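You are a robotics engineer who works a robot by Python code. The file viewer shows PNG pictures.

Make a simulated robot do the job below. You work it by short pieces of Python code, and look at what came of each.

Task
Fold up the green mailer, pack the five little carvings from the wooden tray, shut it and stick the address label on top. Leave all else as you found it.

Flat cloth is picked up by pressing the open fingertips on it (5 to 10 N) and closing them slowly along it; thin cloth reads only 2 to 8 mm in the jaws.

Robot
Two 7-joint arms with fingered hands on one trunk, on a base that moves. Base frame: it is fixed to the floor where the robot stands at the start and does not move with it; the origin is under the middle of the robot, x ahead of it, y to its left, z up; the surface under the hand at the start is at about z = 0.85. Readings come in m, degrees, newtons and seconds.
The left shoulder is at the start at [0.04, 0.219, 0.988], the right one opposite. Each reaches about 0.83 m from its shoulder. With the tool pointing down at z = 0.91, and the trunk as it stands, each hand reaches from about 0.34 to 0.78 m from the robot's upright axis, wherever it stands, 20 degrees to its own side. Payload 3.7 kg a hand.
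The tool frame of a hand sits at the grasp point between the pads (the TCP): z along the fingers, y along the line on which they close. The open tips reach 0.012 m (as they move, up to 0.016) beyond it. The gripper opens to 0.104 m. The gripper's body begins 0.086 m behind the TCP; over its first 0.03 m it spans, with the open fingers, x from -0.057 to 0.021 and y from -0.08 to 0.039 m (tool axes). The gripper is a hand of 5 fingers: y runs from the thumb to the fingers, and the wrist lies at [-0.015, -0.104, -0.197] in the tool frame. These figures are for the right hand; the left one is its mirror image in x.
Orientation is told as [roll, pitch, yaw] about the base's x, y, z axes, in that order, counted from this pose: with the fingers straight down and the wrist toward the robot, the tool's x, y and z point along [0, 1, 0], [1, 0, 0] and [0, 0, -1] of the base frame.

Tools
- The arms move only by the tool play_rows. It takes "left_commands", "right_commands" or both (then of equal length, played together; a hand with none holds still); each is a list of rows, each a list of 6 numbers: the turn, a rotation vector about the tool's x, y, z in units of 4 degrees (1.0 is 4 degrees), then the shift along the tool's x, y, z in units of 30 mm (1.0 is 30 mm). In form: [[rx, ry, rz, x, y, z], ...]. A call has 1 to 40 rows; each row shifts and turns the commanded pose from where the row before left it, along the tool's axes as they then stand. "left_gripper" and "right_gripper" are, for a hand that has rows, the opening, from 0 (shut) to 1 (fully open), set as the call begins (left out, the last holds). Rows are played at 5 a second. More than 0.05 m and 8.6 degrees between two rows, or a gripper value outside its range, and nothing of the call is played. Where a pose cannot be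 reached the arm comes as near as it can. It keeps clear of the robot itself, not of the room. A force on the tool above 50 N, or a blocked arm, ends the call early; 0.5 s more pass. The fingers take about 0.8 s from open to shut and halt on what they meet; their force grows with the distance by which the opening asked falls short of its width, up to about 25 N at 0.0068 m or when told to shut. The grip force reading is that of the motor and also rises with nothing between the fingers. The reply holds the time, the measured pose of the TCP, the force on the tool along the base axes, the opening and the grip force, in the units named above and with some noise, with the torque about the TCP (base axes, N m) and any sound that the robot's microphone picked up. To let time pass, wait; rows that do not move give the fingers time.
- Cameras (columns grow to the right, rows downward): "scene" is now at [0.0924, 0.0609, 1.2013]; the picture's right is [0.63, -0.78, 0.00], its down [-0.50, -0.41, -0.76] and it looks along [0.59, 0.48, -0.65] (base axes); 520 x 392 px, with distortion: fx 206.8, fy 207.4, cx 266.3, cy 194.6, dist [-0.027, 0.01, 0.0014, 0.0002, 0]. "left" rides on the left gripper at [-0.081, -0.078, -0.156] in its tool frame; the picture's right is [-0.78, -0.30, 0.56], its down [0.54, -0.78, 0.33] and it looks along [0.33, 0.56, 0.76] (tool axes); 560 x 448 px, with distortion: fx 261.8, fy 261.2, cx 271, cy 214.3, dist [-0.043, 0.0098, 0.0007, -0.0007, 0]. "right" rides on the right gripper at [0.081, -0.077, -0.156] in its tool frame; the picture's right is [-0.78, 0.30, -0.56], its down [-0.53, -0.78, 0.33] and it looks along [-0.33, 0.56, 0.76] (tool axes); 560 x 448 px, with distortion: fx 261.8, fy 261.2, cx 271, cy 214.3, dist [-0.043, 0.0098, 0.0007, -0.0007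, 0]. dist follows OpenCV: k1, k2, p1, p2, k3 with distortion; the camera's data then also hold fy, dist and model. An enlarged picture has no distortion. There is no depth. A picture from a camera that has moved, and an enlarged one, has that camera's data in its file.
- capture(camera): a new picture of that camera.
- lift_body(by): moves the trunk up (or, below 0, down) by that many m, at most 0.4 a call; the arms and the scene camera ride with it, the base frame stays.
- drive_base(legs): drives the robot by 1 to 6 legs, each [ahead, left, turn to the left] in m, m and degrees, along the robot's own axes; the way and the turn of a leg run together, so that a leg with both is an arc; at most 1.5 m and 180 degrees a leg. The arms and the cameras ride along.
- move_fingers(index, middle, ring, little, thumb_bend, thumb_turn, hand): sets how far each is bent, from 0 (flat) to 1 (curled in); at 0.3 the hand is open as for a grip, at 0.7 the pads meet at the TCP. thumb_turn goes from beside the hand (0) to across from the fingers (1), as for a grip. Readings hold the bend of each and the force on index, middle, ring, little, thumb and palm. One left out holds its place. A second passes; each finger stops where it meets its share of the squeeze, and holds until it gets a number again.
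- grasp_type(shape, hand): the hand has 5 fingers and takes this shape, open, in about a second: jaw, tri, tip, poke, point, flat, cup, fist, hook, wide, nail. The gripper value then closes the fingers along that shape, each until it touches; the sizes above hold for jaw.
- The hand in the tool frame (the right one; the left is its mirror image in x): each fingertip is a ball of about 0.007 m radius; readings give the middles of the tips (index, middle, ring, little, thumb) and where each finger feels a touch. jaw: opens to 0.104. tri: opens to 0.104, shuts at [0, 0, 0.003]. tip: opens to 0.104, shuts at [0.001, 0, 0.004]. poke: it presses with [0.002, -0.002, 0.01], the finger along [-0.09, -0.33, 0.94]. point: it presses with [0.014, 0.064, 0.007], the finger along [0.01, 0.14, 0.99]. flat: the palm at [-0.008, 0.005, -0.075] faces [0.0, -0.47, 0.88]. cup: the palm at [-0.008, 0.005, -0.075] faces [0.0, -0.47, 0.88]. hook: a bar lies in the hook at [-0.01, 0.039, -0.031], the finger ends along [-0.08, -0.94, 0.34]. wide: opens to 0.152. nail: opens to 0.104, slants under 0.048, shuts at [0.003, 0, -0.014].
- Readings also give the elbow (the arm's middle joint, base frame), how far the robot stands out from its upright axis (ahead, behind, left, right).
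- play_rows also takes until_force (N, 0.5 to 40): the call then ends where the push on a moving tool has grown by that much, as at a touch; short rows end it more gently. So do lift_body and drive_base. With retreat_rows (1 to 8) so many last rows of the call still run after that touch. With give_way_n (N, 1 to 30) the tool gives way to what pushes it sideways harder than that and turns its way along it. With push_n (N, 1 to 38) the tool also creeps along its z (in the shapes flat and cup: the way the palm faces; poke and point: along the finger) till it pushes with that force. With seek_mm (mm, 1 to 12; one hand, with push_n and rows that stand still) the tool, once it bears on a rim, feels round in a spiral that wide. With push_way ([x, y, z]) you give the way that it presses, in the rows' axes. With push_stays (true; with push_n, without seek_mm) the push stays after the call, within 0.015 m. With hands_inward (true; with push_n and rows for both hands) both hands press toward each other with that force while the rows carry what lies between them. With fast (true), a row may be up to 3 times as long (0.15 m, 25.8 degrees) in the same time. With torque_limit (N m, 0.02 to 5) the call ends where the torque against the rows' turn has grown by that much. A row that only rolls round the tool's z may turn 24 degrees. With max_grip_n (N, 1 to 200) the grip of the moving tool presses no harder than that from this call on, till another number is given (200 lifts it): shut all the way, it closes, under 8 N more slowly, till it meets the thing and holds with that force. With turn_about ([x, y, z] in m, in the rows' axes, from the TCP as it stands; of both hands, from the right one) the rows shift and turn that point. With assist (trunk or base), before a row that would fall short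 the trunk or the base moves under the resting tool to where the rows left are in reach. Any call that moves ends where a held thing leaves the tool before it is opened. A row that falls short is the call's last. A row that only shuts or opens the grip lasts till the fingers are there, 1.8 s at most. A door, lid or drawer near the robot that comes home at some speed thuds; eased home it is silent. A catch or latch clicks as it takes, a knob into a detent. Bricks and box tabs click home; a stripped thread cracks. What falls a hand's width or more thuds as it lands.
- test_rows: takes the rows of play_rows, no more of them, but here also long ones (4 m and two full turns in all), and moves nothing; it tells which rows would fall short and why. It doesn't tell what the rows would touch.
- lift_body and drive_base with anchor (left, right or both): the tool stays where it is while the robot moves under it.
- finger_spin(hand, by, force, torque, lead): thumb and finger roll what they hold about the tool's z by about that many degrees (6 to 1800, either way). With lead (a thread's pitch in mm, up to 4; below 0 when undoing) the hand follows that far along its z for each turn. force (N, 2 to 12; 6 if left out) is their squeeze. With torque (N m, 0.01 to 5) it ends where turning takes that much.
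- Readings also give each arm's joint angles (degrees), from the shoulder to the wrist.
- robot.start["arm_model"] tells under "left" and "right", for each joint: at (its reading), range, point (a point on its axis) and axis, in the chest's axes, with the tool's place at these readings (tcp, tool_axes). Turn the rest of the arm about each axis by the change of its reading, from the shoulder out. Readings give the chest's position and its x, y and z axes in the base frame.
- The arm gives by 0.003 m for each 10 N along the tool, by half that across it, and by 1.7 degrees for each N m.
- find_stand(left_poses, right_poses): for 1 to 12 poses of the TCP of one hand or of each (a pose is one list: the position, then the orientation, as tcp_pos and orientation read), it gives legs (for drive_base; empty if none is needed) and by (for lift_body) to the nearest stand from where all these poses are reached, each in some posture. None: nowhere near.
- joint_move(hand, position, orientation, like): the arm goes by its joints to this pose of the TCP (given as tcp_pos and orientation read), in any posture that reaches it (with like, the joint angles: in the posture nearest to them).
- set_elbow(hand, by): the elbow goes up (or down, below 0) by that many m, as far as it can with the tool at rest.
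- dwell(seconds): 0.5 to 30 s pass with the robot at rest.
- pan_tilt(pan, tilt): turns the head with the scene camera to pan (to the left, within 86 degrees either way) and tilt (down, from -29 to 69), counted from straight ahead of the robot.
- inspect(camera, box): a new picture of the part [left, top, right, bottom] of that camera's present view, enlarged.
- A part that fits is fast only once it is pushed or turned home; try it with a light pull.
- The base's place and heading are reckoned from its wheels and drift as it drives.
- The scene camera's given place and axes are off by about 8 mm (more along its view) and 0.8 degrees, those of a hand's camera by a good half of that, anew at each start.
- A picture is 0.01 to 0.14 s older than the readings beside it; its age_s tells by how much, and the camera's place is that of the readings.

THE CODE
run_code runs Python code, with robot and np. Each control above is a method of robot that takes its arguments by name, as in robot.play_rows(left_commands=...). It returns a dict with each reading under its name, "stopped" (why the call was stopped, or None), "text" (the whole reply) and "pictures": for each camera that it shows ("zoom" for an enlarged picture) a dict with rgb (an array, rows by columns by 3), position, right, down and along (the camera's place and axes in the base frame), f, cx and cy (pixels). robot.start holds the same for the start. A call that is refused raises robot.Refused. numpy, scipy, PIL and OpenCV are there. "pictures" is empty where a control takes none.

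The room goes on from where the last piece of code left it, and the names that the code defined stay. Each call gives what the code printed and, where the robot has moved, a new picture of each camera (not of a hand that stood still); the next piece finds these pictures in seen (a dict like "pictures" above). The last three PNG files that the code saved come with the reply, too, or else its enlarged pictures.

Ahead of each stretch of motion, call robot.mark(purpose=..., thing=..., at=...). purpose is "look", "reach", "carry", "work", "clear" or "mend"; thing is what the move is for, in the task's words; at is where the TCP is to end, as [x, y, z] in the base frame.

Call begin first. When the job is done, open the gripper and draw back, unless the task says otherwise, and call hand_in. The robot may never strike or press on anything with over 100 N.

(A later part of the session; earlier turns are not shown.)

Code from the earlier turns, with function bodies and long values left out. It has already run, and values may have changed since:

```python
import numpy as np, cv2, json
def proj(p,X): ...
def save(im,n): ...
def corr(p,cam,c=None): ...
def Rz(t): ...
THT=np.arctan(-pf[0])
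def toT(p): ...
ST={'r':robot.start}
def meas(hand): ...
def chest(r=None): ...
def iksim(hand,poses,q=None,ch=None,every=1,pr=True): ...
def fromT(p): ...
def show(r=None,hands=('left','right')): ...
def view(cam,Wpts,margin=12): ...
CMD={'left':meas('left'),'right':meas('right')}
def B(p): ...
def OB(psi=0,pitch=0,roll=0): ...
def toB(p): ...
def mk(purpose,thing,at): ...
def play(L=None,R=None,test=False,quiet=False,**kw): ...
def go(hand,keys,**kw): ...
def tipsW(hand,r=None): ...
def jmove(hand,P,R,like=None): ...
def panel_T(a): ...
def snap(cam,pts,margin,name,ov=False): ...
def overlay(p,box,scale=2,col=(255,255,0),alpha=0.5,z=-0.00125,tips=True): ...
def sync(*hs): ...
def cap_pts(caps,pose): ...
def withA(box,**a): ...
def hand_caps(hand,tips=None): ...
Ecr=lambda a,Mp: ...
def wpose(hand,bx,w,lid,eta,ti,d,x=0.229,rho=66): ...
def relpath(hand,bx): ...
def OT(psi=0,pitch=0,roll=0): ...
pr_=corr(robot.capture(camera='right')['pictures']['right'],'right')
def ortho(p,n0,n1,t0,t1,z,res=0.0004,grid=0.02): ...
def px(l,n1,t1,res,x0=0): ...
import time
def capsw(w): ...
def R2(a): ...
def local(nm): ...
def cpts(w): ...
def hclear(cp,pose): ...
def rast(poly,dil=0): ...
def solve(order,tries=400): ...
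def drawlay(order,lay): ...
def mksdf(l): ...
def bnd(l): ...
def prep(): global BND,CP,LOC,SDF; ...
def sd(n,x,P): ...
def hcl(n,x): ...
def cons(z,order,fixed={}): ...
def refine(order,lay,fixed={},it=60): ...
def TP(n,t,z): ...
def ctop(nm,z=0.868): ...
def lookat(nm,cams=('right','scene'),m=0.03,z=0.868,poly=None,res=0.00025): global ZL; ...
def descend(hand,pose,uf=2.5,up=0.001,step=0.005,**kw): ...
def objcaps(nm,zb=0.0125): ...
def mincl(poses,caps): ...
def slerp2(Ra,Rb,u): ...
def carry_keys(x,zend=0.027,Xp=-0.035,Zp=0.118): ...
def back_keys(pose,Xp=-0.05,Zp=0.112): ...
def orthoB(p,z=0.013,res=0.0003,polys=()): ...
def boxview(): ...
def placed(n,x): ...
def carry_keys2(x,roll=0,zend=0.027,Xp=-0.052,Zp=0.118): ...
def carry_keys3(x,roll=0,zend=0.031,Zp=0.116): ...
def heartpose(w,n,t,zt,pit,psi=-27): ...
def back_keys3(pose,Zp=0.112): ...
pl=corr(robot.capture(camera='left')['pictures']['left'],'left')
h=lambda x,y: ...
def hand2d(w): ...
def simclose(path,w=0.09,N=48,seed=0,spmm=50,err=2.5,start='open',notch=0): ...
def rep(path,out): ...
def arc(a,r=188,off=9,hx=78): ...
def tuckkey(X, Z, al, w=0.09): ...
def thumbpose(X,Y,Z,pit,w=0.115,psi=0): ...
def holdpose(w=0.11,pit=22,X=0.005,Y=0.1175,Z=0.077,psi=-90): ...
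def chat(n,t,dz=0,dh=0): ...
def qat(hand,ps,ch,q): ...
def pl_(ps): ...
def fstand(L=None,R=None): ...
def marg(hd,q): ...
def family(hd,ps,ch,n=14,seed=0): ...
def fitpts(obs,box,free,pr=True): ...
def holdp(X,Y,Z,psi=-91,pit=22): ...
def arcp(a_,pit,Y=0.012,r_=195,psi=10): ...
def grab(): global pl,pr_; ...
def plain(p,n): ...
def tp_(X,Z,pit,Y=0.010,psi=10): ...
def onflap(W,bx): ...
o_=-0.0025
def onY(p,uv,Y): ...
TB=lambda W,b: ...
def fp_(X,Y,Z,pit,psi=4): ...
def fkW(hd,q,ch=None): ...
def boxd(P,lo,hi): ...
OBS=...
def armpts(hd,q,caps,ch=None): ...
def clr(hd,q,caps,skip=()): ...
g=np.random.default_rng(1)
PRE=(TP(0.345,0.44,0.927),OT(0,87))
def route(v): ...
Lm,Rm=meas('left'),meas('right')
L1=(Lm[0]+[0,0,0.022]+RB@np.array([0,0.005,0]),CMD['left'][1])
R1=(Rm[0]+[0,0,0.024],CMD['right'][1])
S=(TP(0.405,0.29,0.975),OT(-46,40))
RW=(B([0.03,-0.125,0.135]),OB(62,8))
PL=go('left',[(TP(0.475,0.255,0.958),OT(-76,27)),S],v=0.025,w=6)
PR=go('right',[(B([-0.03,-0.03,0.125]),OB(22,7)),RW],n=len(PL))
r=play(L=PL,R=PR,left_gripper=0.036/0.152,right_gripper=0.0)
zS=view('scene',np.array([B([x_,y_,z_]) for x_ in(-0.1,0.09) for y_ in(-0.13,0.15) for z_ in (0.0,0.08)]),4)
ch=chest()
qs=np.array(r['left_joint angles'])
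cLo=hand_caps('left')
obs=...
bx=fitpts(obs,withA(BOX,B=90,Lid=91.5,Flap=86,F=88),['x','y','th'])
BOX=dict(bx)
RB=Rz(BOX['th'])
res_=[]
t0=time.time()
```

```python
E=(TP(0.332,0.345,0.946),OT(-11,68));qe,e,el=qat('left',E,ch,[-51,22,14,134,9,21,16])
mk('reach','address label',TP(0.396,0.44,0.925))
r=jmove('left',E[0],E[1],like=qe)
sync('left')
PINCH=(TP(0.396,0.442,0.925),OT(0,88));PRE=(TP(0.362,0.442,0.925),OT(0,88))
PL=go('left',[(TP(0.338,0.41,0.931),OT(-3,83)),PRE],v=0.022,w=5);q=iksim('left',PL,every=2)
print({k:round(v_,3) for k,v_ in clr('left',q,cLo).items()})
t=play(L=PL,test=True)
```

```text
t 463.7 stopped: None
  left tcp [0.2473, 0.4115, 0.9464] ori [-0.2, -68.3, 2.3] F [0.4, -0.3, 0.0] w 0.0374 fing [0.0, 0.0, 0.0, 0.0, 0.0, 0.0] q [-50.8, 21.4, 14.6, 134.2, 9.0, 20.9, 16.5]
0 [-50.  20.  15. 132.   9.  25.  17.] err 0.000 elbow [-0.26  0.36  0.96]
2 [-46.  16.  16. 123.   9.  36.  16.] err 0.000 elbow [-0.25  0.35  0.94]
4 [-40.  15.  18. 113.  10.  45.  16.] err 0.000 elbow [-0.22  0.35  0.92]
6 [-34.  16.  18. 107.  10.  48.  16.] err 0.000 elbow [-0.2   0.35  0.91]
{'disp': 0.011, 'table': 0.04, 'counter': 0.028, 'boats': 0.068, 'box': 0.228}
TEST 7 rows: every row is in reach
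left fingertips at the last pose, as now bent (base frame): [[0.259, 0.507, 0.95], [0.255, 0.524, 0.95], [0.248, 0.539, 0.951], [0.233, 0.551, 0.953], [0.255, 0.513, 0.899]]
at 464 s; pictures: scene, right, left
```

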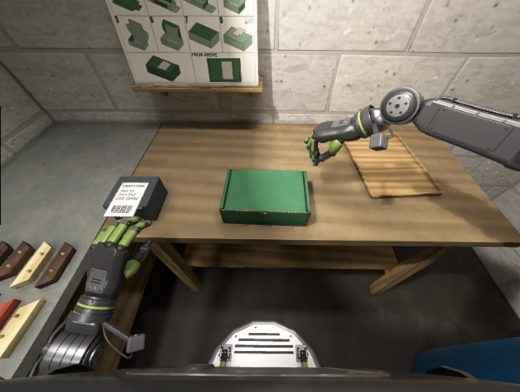

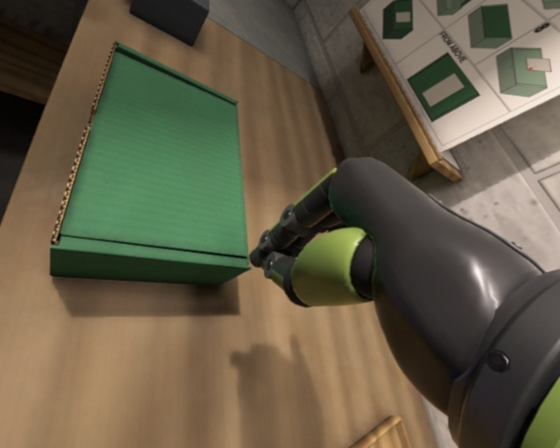

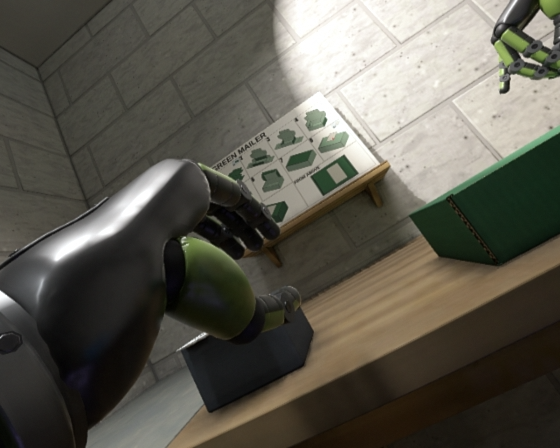

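```python
mk('reach','address label',PINCH[0])
r=play(L=PL)
LQ=np.array([TP(0.3903,0.4133,0.925),TP(0.3903,0.4899,0.925),TP(0.505,0.491,0.925),TP(0.505,0.4146,0.925)])
def labov(p,name,Q=None):
    im=overlay(p,BOX);uv=(proj(p,LQ if Q is None else Q)+.5)*2-.5;cv2.polylines(im,[np.round(uv).astype(np.int32)],True,(0,255,255),1,cv2.LINE_AA);save(im,name)
zl=view('left',np.vstack([LQ[:2],tipsW('left')[[0,1,4]]]),25);labov(zl,'a.png')
zs=view('scene',np.vstack([LQ,tipsW('left')]),8);labov(zs,'b.png')
print(np.round(toT(tipsW('left')),4))
```

```text
left off target 0.0011 m 0.4 deg
t 465.6 stopped: None
  left tcp [0.252, 0.5116, 0.9248] ori [2.9, -87.7, 9.9] F [-0.3, -0.2, -0.3] w 0.0374 fing [0.0, 0.0, 0.0, 0.0, 0.0, 0.0] q [-34.9, 16.3, 18.0, 108.1, 11.0, 47.8, 15.2]
  >> left joints allow a turn about the tool's z of: [120.0, -60.0]
[[0.3656 0.4343 0.9499]
 [0.3656 0.453  0.9497]
 [0.3627 0.4678 0.9507]
 [0.351  0.4837 0.9526]
 [0.3635 0.4419 0.899 ]]
at 466 s; pictures: scene, left, a.png, b.png
```

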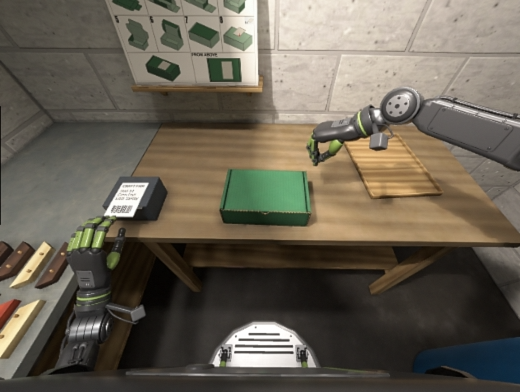

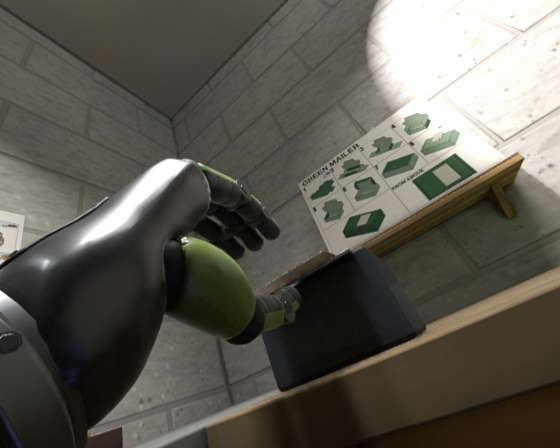

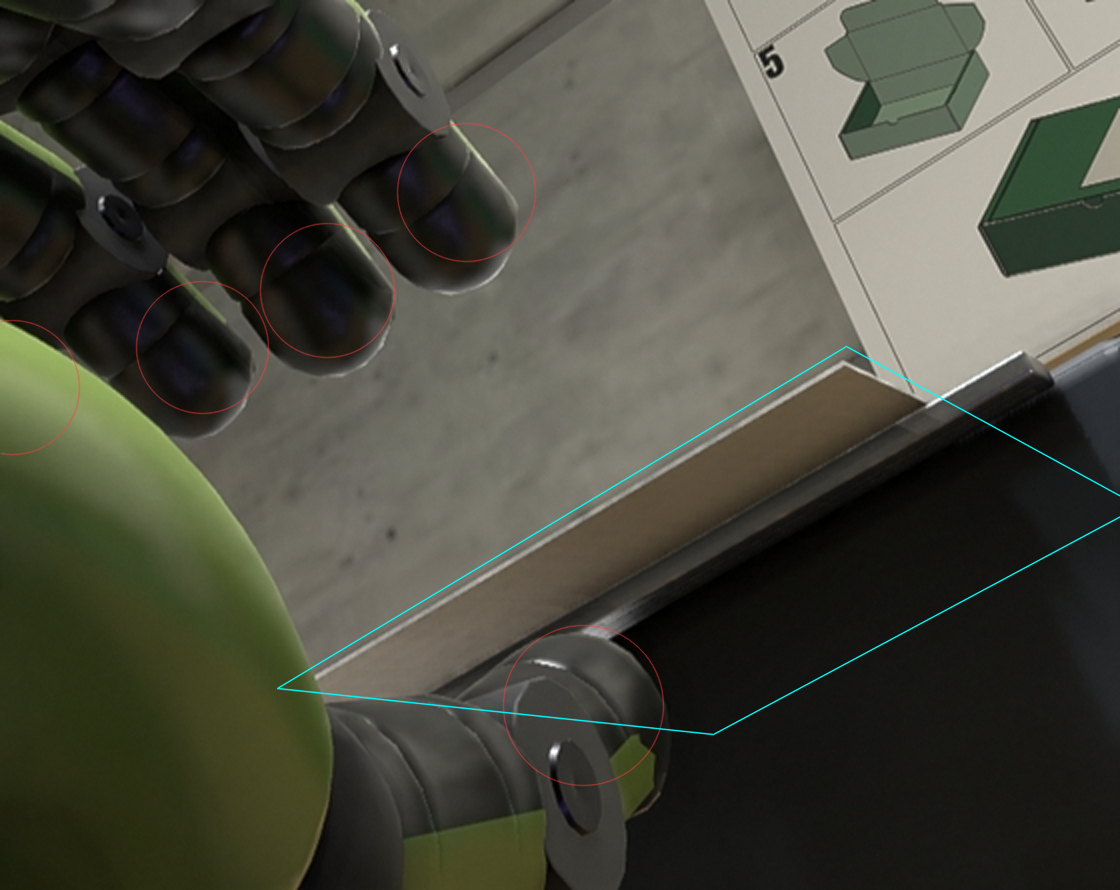

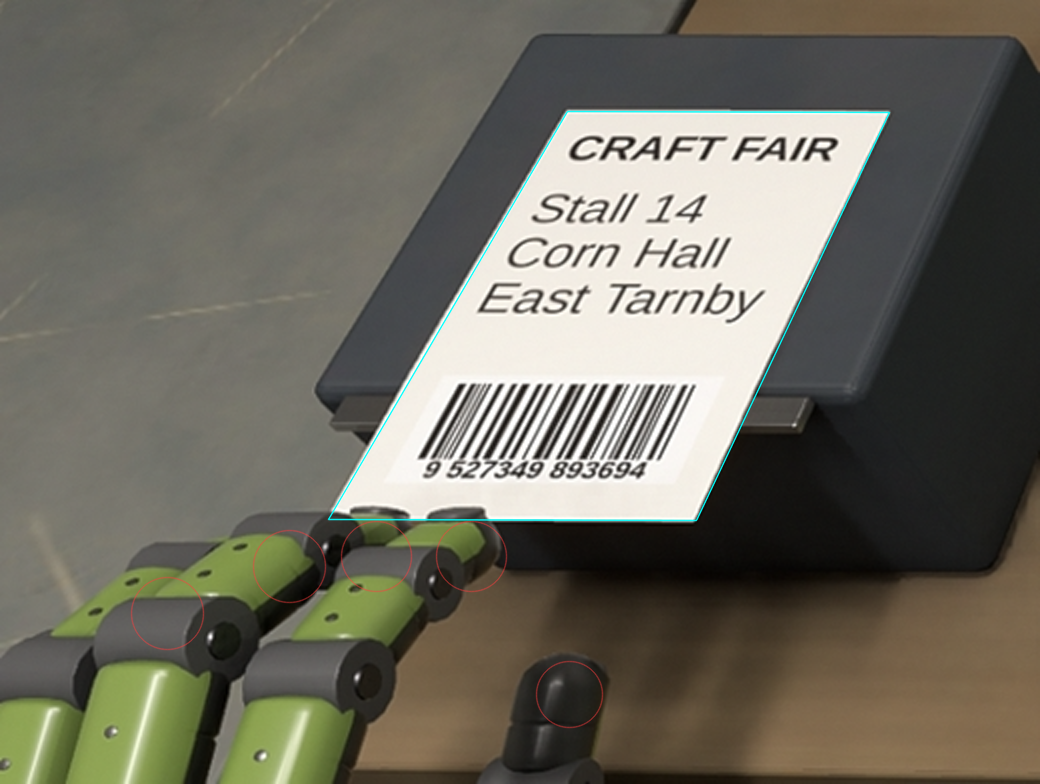

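```python
PINCH=(TP(0.3975,0.443,0.924),OT(0,90))
mk('reach','address label',PINCH[0])
r=play(L=go('left',[PINCH],n=4));print(np.round(toT(tipsW('left')),4))
if np.abs(np.array(r['left_force'])).max()<2:
    r=play(L=[CMD['left']]*2,left_gripper=0.0,max_grip_n=7);print(np.round(toT(tipsW('left')),4),r['left_ft_torque'])
zl=view('left',np.vstack([LQ[:2],tipsW('left')[[0,1,4]]]),25);labov(zl,'a.png')
zs=view('scene',np.vstack([LQ,tipsW('left')]),8);labov(zs,'b.png')
```

```text
left off target 0.0027 m 0.3 deg
t 466.9 stopped: None
  left tcp [0.288, 0.5205, 0.9216] ori [12.5, -89.7, 0.6] F [-0.3, 0.1, 0.7] w 0.0374 fing [0.0, 0.0, 0.0, 0.1, 0.0, 0.0] q [-27.4, 17.1, 15.8, 102.6, 10.5, 48.1, 14.7]
  >> left joints allow a turn about the tool's z of: [130.0, -60.0]
[[0.4018 0.4349 0.9469]
 [0.4018 0.4536 0.9466]
 [0.3987 0.4683 0.9475]
 [0.3869 0.4842 0.949 ]
 [0.3995 0.4422 0.8949]]
  left off target 0.0008 m 0.3 deg
t 469.8 stopped: None
  left tcp [0.2871, 0.5209, 0.9234] ori [107.2, -89.8, -94.4] F [1.0, 0.2, 5.1] w 0.004 fing [2.8, 2.6, 1.1, 0.8, 1.6, 0.0] q [-27.3, 17.1, 15.8, 102.7, 10.5, 48.2, 14.6]
  >> left joints allow a turn about the tool's z of: [130.0, -60.0]
[[0.4001 0.4365 0.9287]
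 [0.4017 0.4535 0.9295]
 [0.3976 0.4703 0.9294]
 [0.3851 0.4851 0.9259]
 [0.3985 0.4417 0.9168]] [0.09, 0.0, 0.04]
at 470 s; pictures: scene, left, a.png, b.png
```

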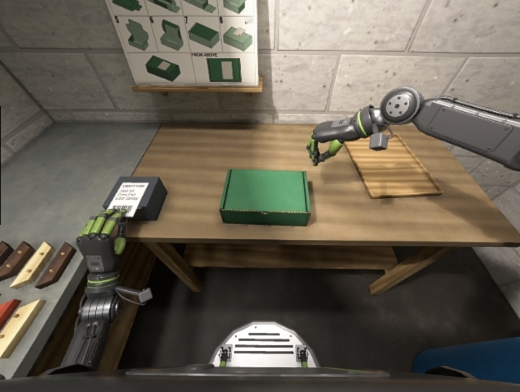

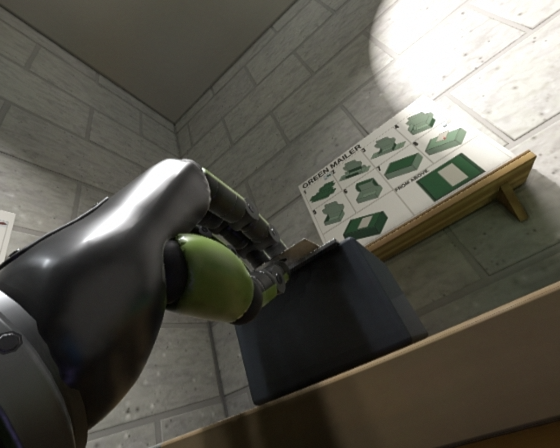

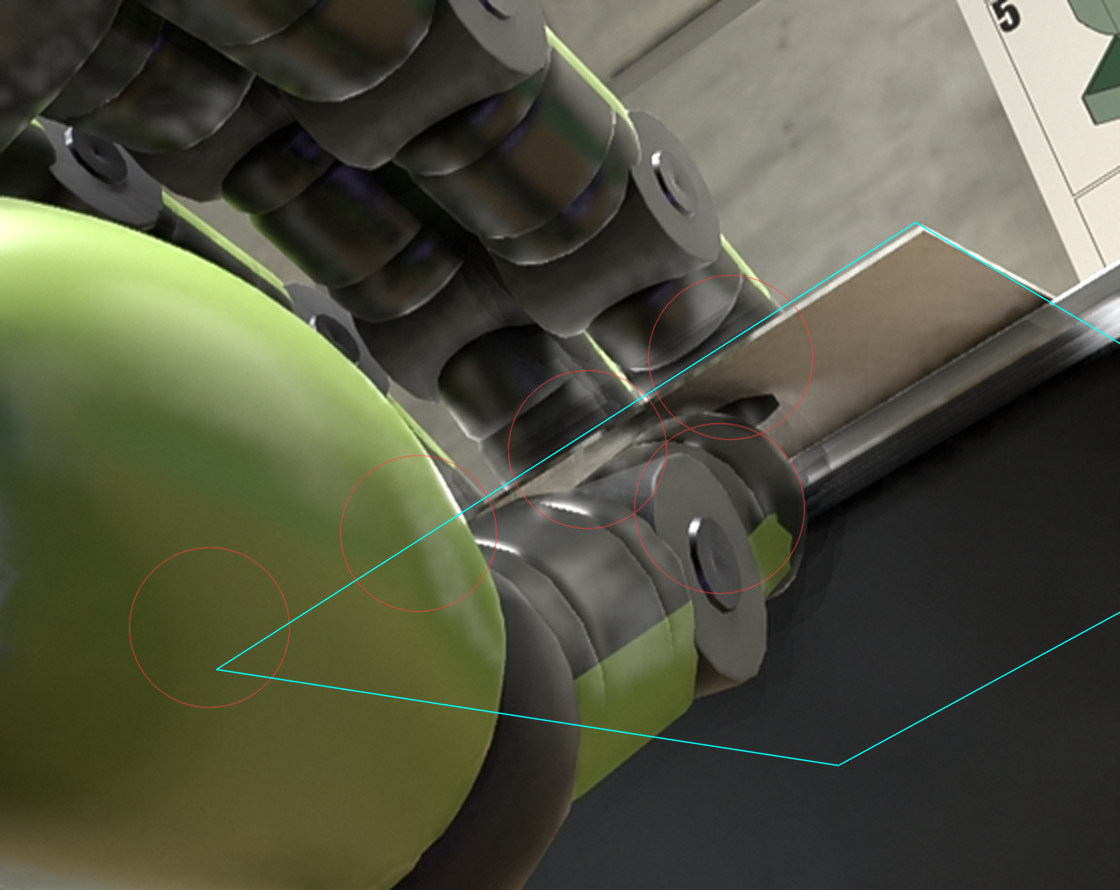

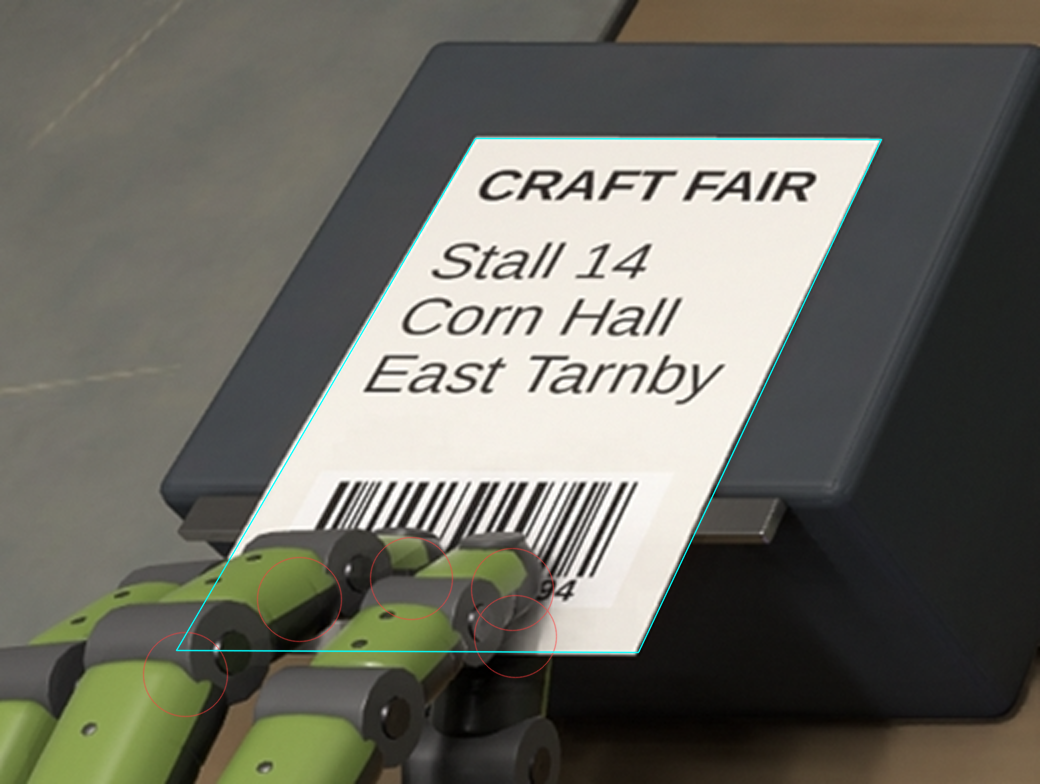

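```python
sync('left');P0,R0_=CMD['left'];print(toT(P0))
mk('work','address label',P0+fromT([-0.005,0,0.010]))
Pk=[(P0+fromT(d_),R0_) for d_ in ([0,0,0.003],[-0.001,0,0.005],[-0.002,0,0.007],[-0.004,0,0.009],[-0.005,0,0.011])]
r=play(L=Pk);print(np.round(toT(tipsW('left')),4),r['left_ft_torque'],r.get('left_touch'))
zl=view('left',np.vstack([LQ[:2],tipsW('left')[[0,1,4]]]),25);labov(zl,'a.png')
zs=view('scene',np.vstack([LQ,tipsW('left')]),8);labov(zs,'b.png')
```

```text
[0.3977 0.4427 0.9237]
  left off target 0.0012 m 0.3 deg
t 471.3 stopped: None
  left tcp [0.2819, 0.5204, 0.9338] ori [18.3, -89.8, -5.4] F [0.5, 0.8, 0.0] w 0.0008 fing [3.1, 1.5, 0.0, 0.1, 3.9, 0.0] q [-28.7, 17.1, 16.7, 105.4, 10.9, 46.6, 14.8]
  >> left joints allow a turn about the tool's z of: [130.0, -60.0]
[[0.396  0.4379 0.9384]
 [0.396  0.4539 0.9367]
 [0.3931 0.4699 0.9377]
 [0.3804 0.485  0.9372]
 [0.3936 0.4421 0.9265]] [-0.03, 0.0, 0.01] [[-0.0063, -0.0013, 0.0031], [0.0099, -0.002, 0.0034], None, None, [-0.0004, -0.0024, 0.0029]]
at 471 s; pictures: scene, left, a.png, b.png
```

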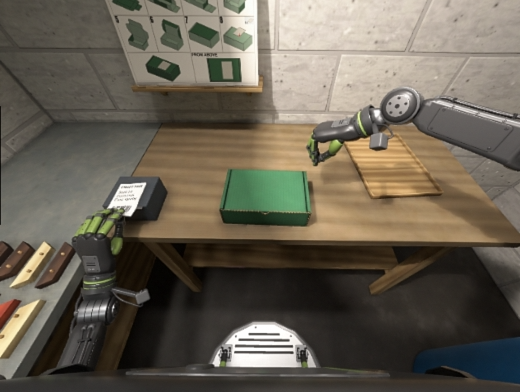

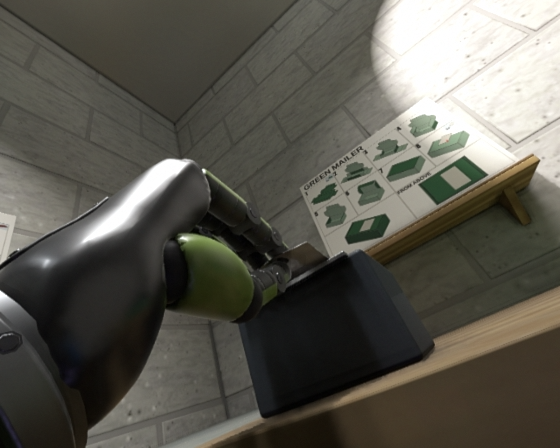

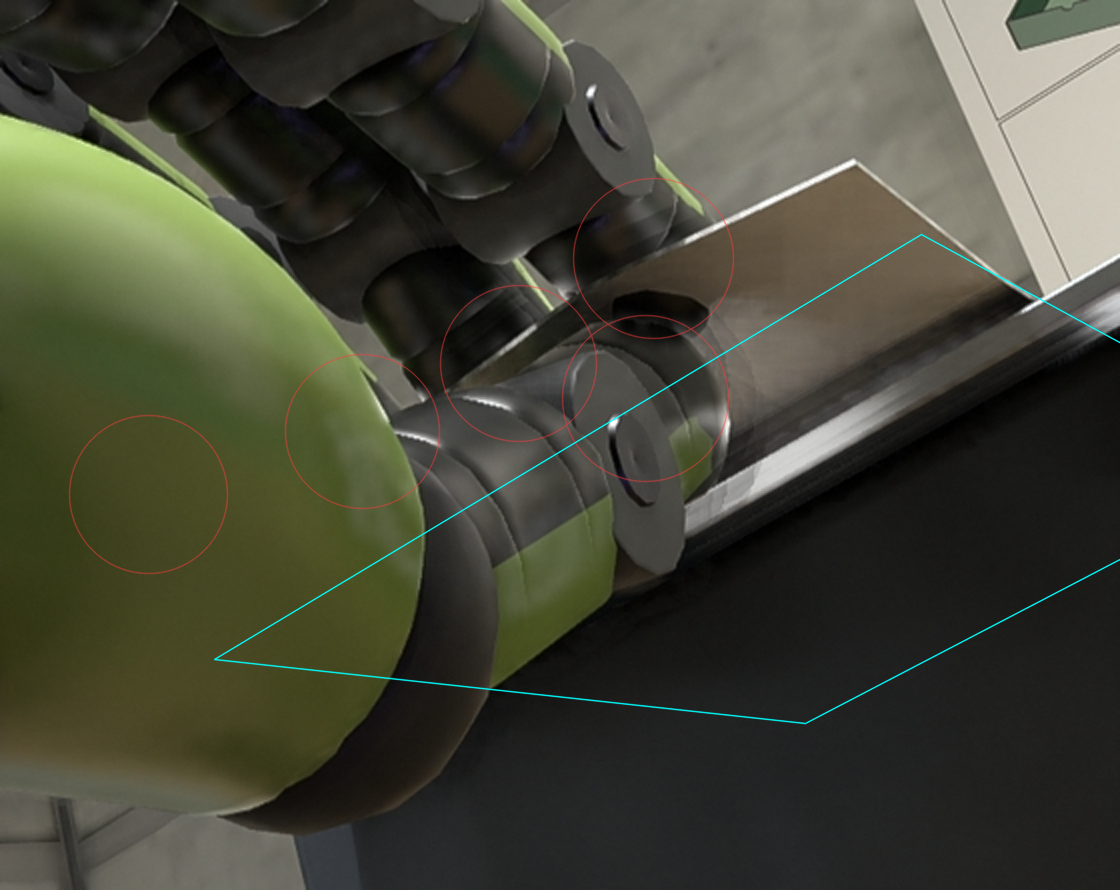

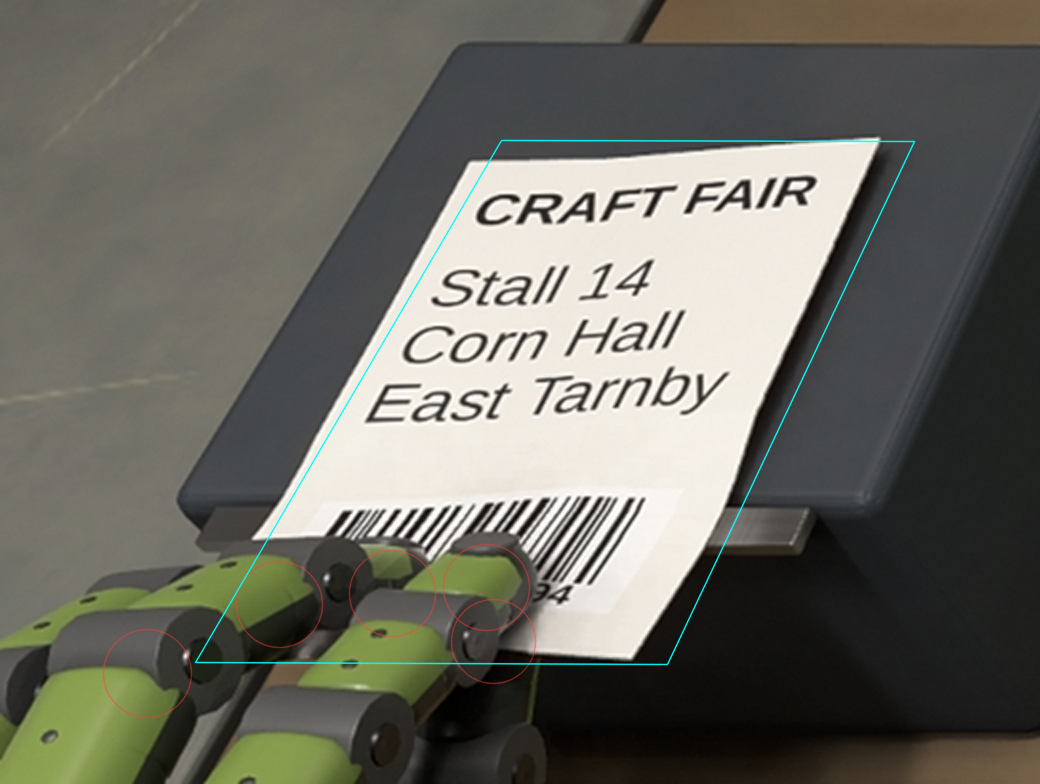

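```python
sync('left');P0,R0_=CMD['left']
kU=[(TP(0.388,0.44,0.955),OT(0,91)),(TP(0.385,0.41,0.985),OT(0,92))]
PL=go('left',kU,v=0.016,w=4);t=play(L=PL,test=True)
mk('carry','address label',B([-0.047,-0.03,0.09]))
r=play(L=PL);print(np.round(toT(tipsW('left')),4))
Pm=meas('left')[0]
zs=view('scene',np.array([Pm+fromT([i,j,k]) for i in(-0.02,0.12) for j in(-0.04,0.06) for k in(-0.06,0.03)]),4);plain(zs,'a.png')
grab();plain(pl,'b.png');plain(pr_,'c.png')
```

```text
TEST 6 rows: every row is in reach
left fingertips at the last pose, as now bent (base frame): [[0.288, 0.481, 0.989], [0.284, 0.498, 0.988], [0.276, 0.513, 0.989], [0.261, 0.524, 0.988], [0.285, 0.486, 0.978]]
  left off target 0.0028 m 0.4 deg
t 473.2 stopped: None
  left tcp [0.2834, 0.4875, 0.9826] ori [177.6, -88.1, -164.2] F [0.4, -0.4, 0.1] w 0.0 fing [3.2, 1.7, 0.0, 0.0, 4.3, 0.1] q [-30.6, 13.5, 16.5, 117.2, 10.5, 39.6, 11.7]
  >> left joints allow a turn about the tool's z of: [120.0, -50.0]
[[0.3899 0.4056 0.9873]
 [0.3899 0.4216 0.9856]
 [0.3867 0.4375 0.9866]
 [0.374  0.4525 0.9856]
 [0.3879 0.4098 0.9753]]
at 473 s; pictures: scene, left, a.png, b.png, c.png
```

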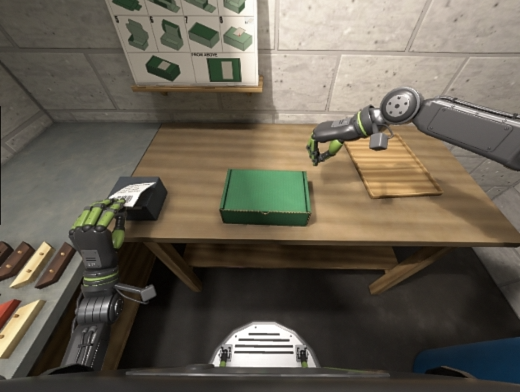

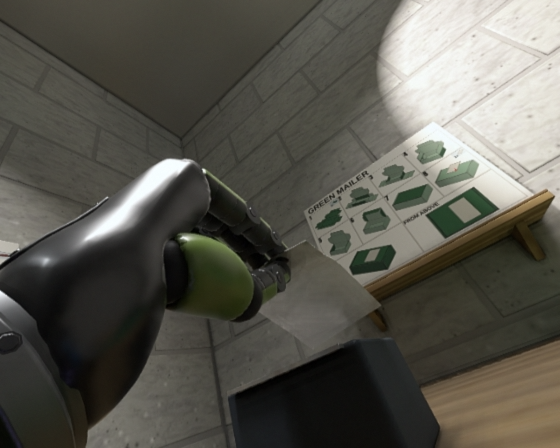

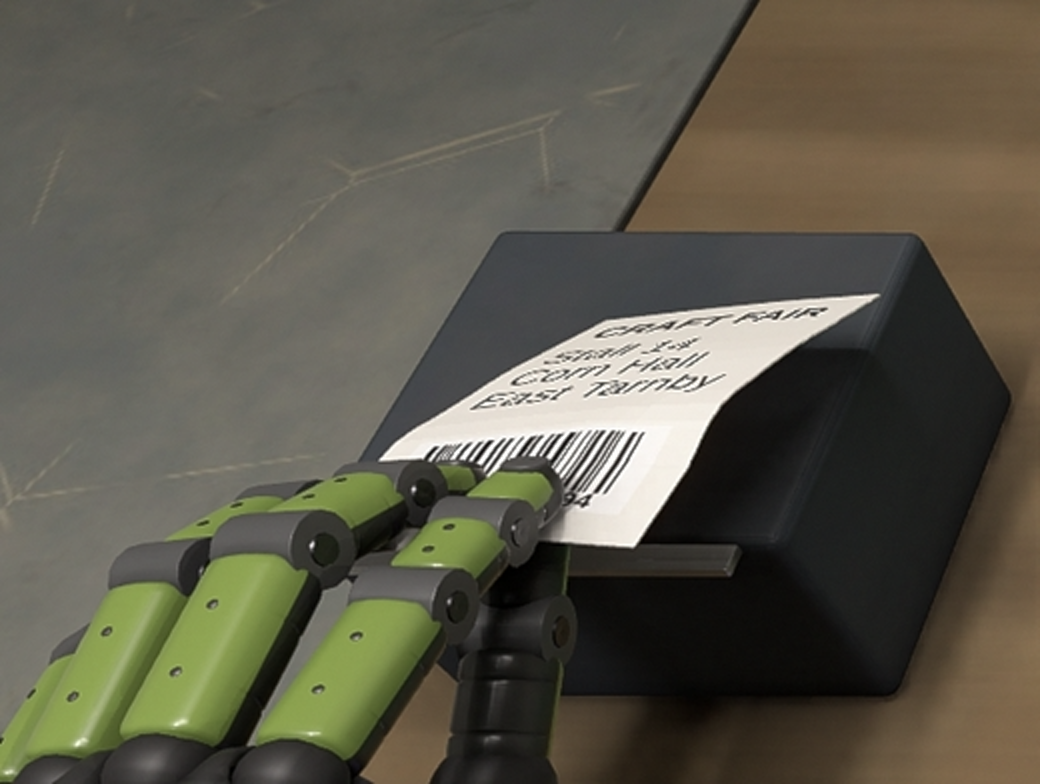

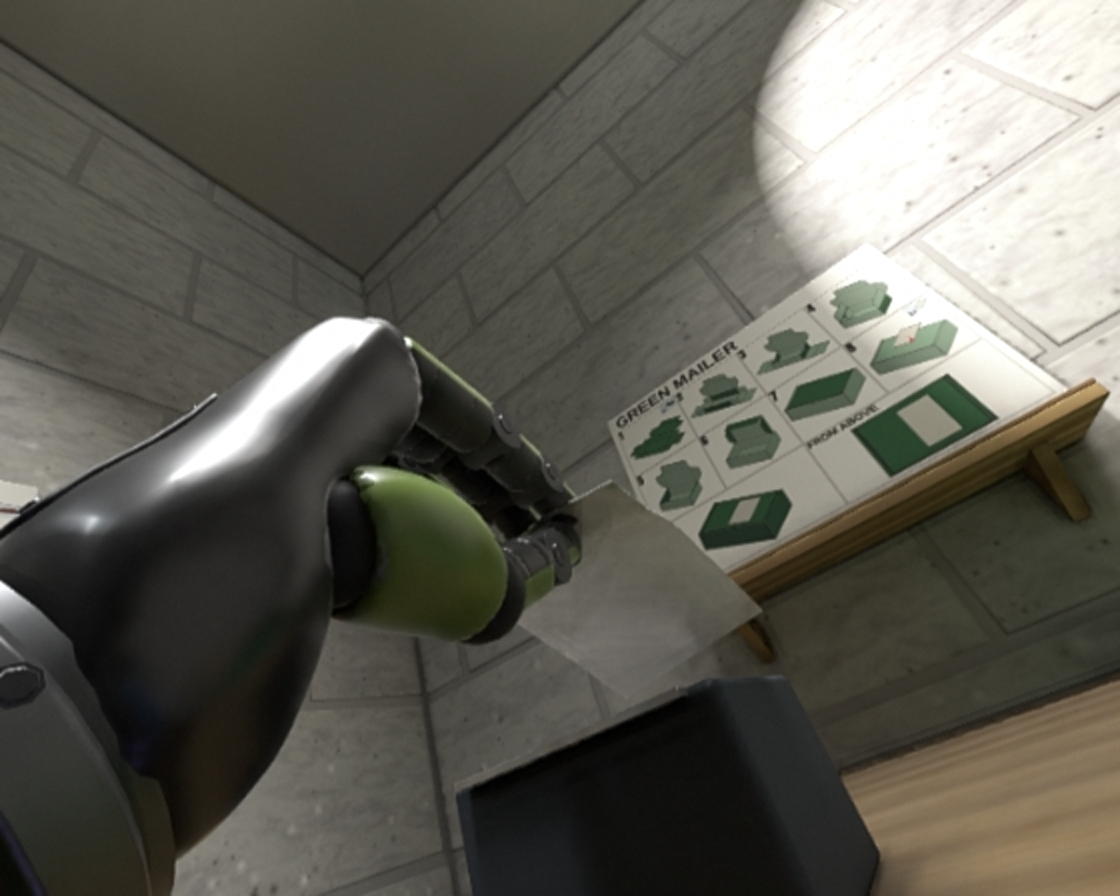

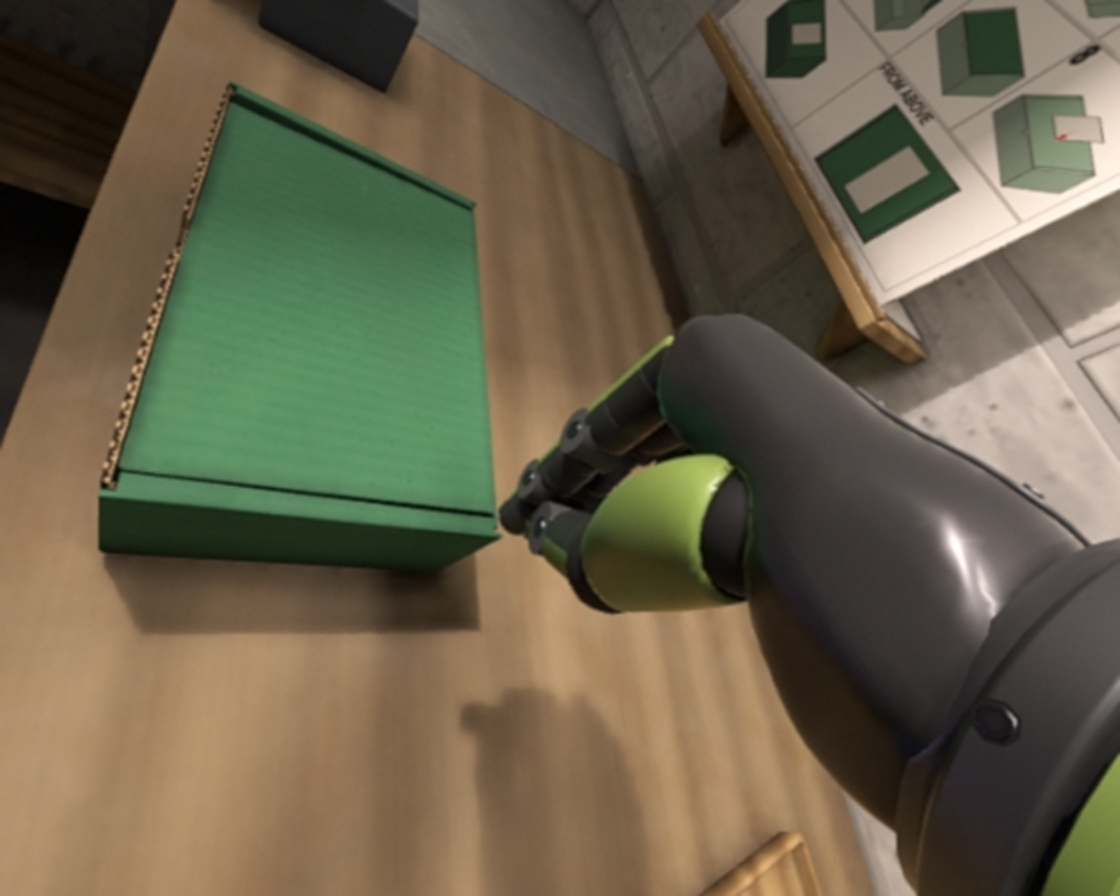

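```python
show()
print(BOX, THT)
print('L', toB(CMD['left'][0]), 'R', toB(CMD['right'][0]))
grab()
ps=corr(robot.capture(camera='scene')['pictures']['scene'],'scene')
plain(ps,'s.png');plain(pl,'l.png');plain(pr_,'r.png')
print(tipsW('left'), ST['r']['left_fingertips'])
```

```text
t 473.2 stopped: None
  left tcp [0.2834, 0.4875, 0.9826] ori [177.6, -88.1, -164.2] F [0.4, -0.4, 0.1] w 0.0 fing [3.2, 1.7, 0.0, 0.0, 4.3, 0.1] q [-30.6, 13.5, 16.5, 117.2, 10.5, 39.6, 11.7]
  right tcp [0.5311, 0.0566, 0.986] ori [0.2, -7.8, 77.2] F [-0.4, 0.0, 0.3] w 0.0 fing [0.0, 0.0, 0.0, 0.0, 0.0, 0.0] q [95.1, 49.9, -97.2, 92.8, 114.7, -46.1, -31.1]
  >> left joints allow a turn about the tool's z of: [120.0, -50.0]
{'C': array([0.4589, 0.1824, 0.8512]), 'th': np.float64(0.1856638216551953), 'a': {'F': 88, 'B': 90, 'Lid': 91.5, 'Flap': 86, 'FL': 90, 'FR': 90, 'BL': 90, 'BR': 90, 'WL': np.float64(89.15247101093985), 'WR': np.float64(88.925780465961), 'SL': 89, 'SR': 90, 'TL': 88, 'TR': 88, 'IL': 93, 'IR': 92}} 0.2279492889804983
L [-0.1173  0.3313  0.1338] R [ 0.049  -0.1341  0.135 ]
[[0.2882 0.4832 0.9873]
 [0.2845 0.4988 0.9856]
 [0.2779 0.5136 0.9866]
 [0.2621 0.5253 0.9856]
 [0.2852 0.4868 0.9753]] [[-0.0053, 0.0046, 0.0038], [0.0107, 0.0029, 0.0038], [0.0267, 0.0039, 0.0008], [0.0417, 0.0033, -0.0119], [-0.0011, -0.0073, 0.0014]]
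at 473 s; pictures: s.png, l.png, r.png
```

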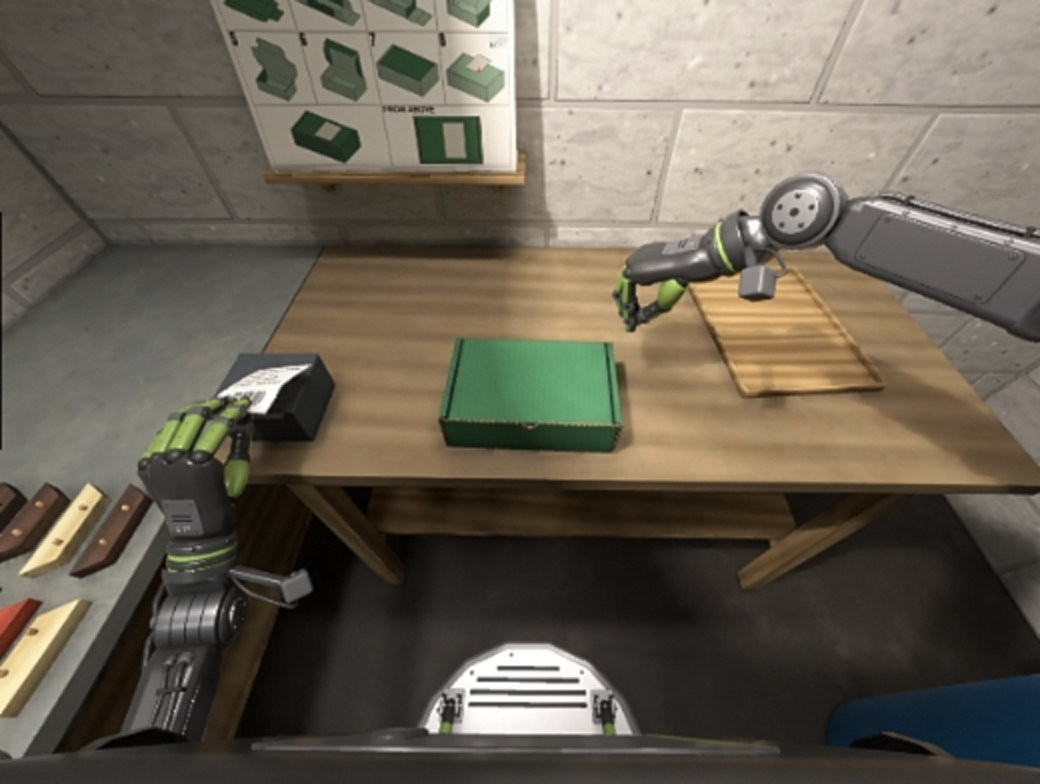

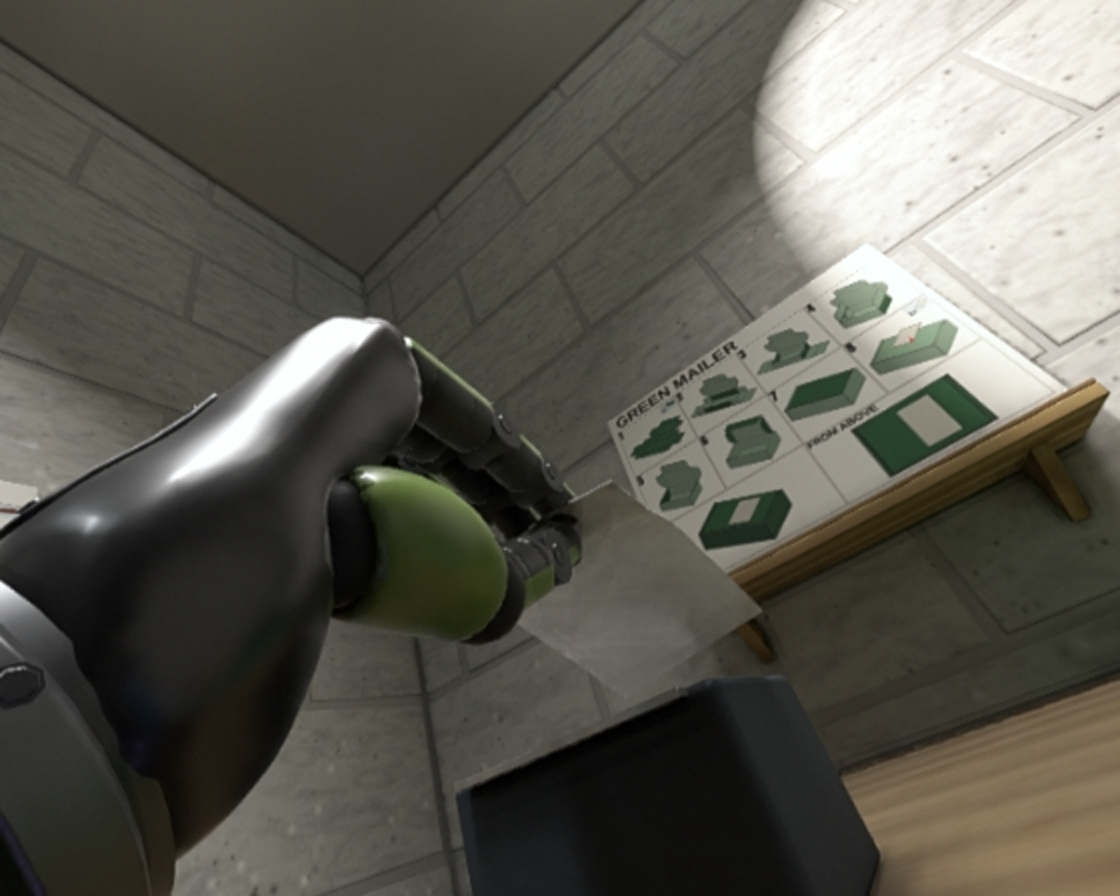

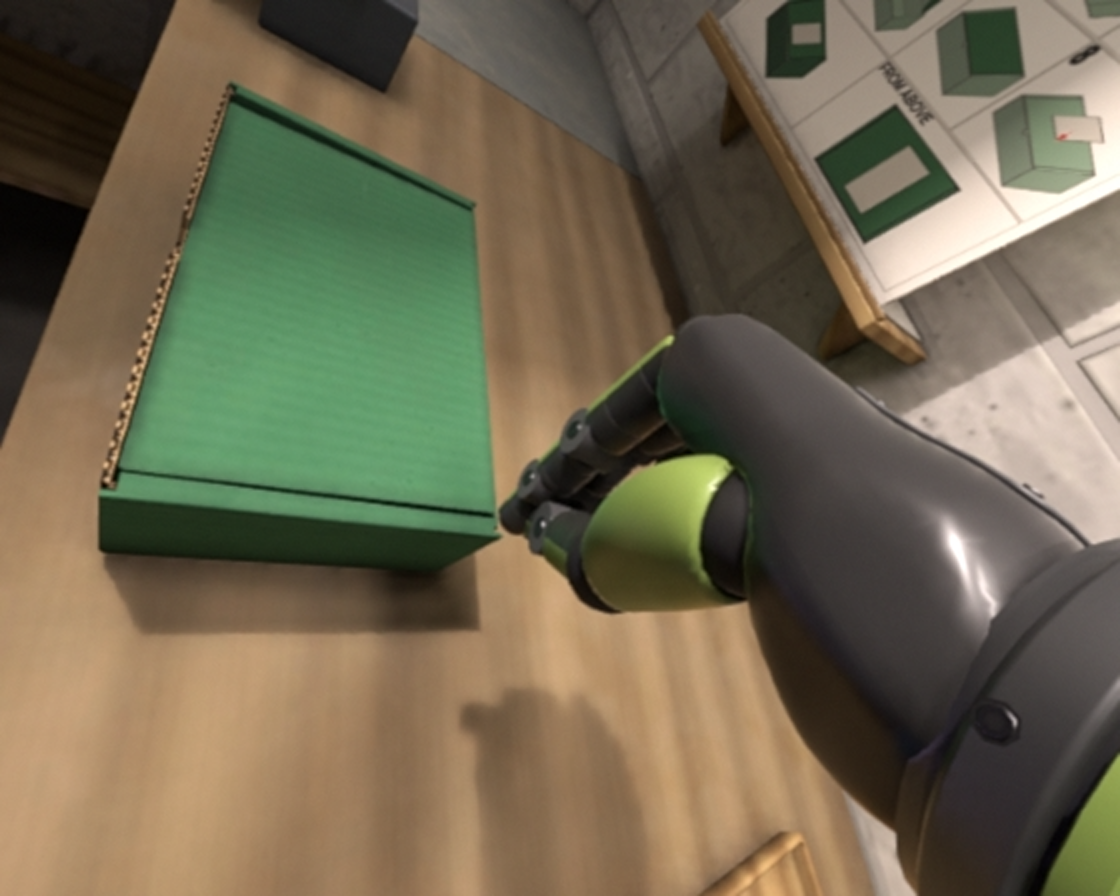

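```python
Pl,Rl=meas('left')
pts=[Pl+Rl@np.array([x,y,z]) for x in(-0.05,0.07) for y in(-0.05,0.02) for z in(-0.025,0.115)]
zs=view('scene',pts,4);zl=view('left',pts,4)
plain(zs,'zs.png');plain(zl,'zl.png')
print(zs['rgb'].shape,zl['rgb'].shape)
```

```text
(392, 520, 3) (445, 560, 3)
at 473 s; pictures: zs.png, zl.png
```

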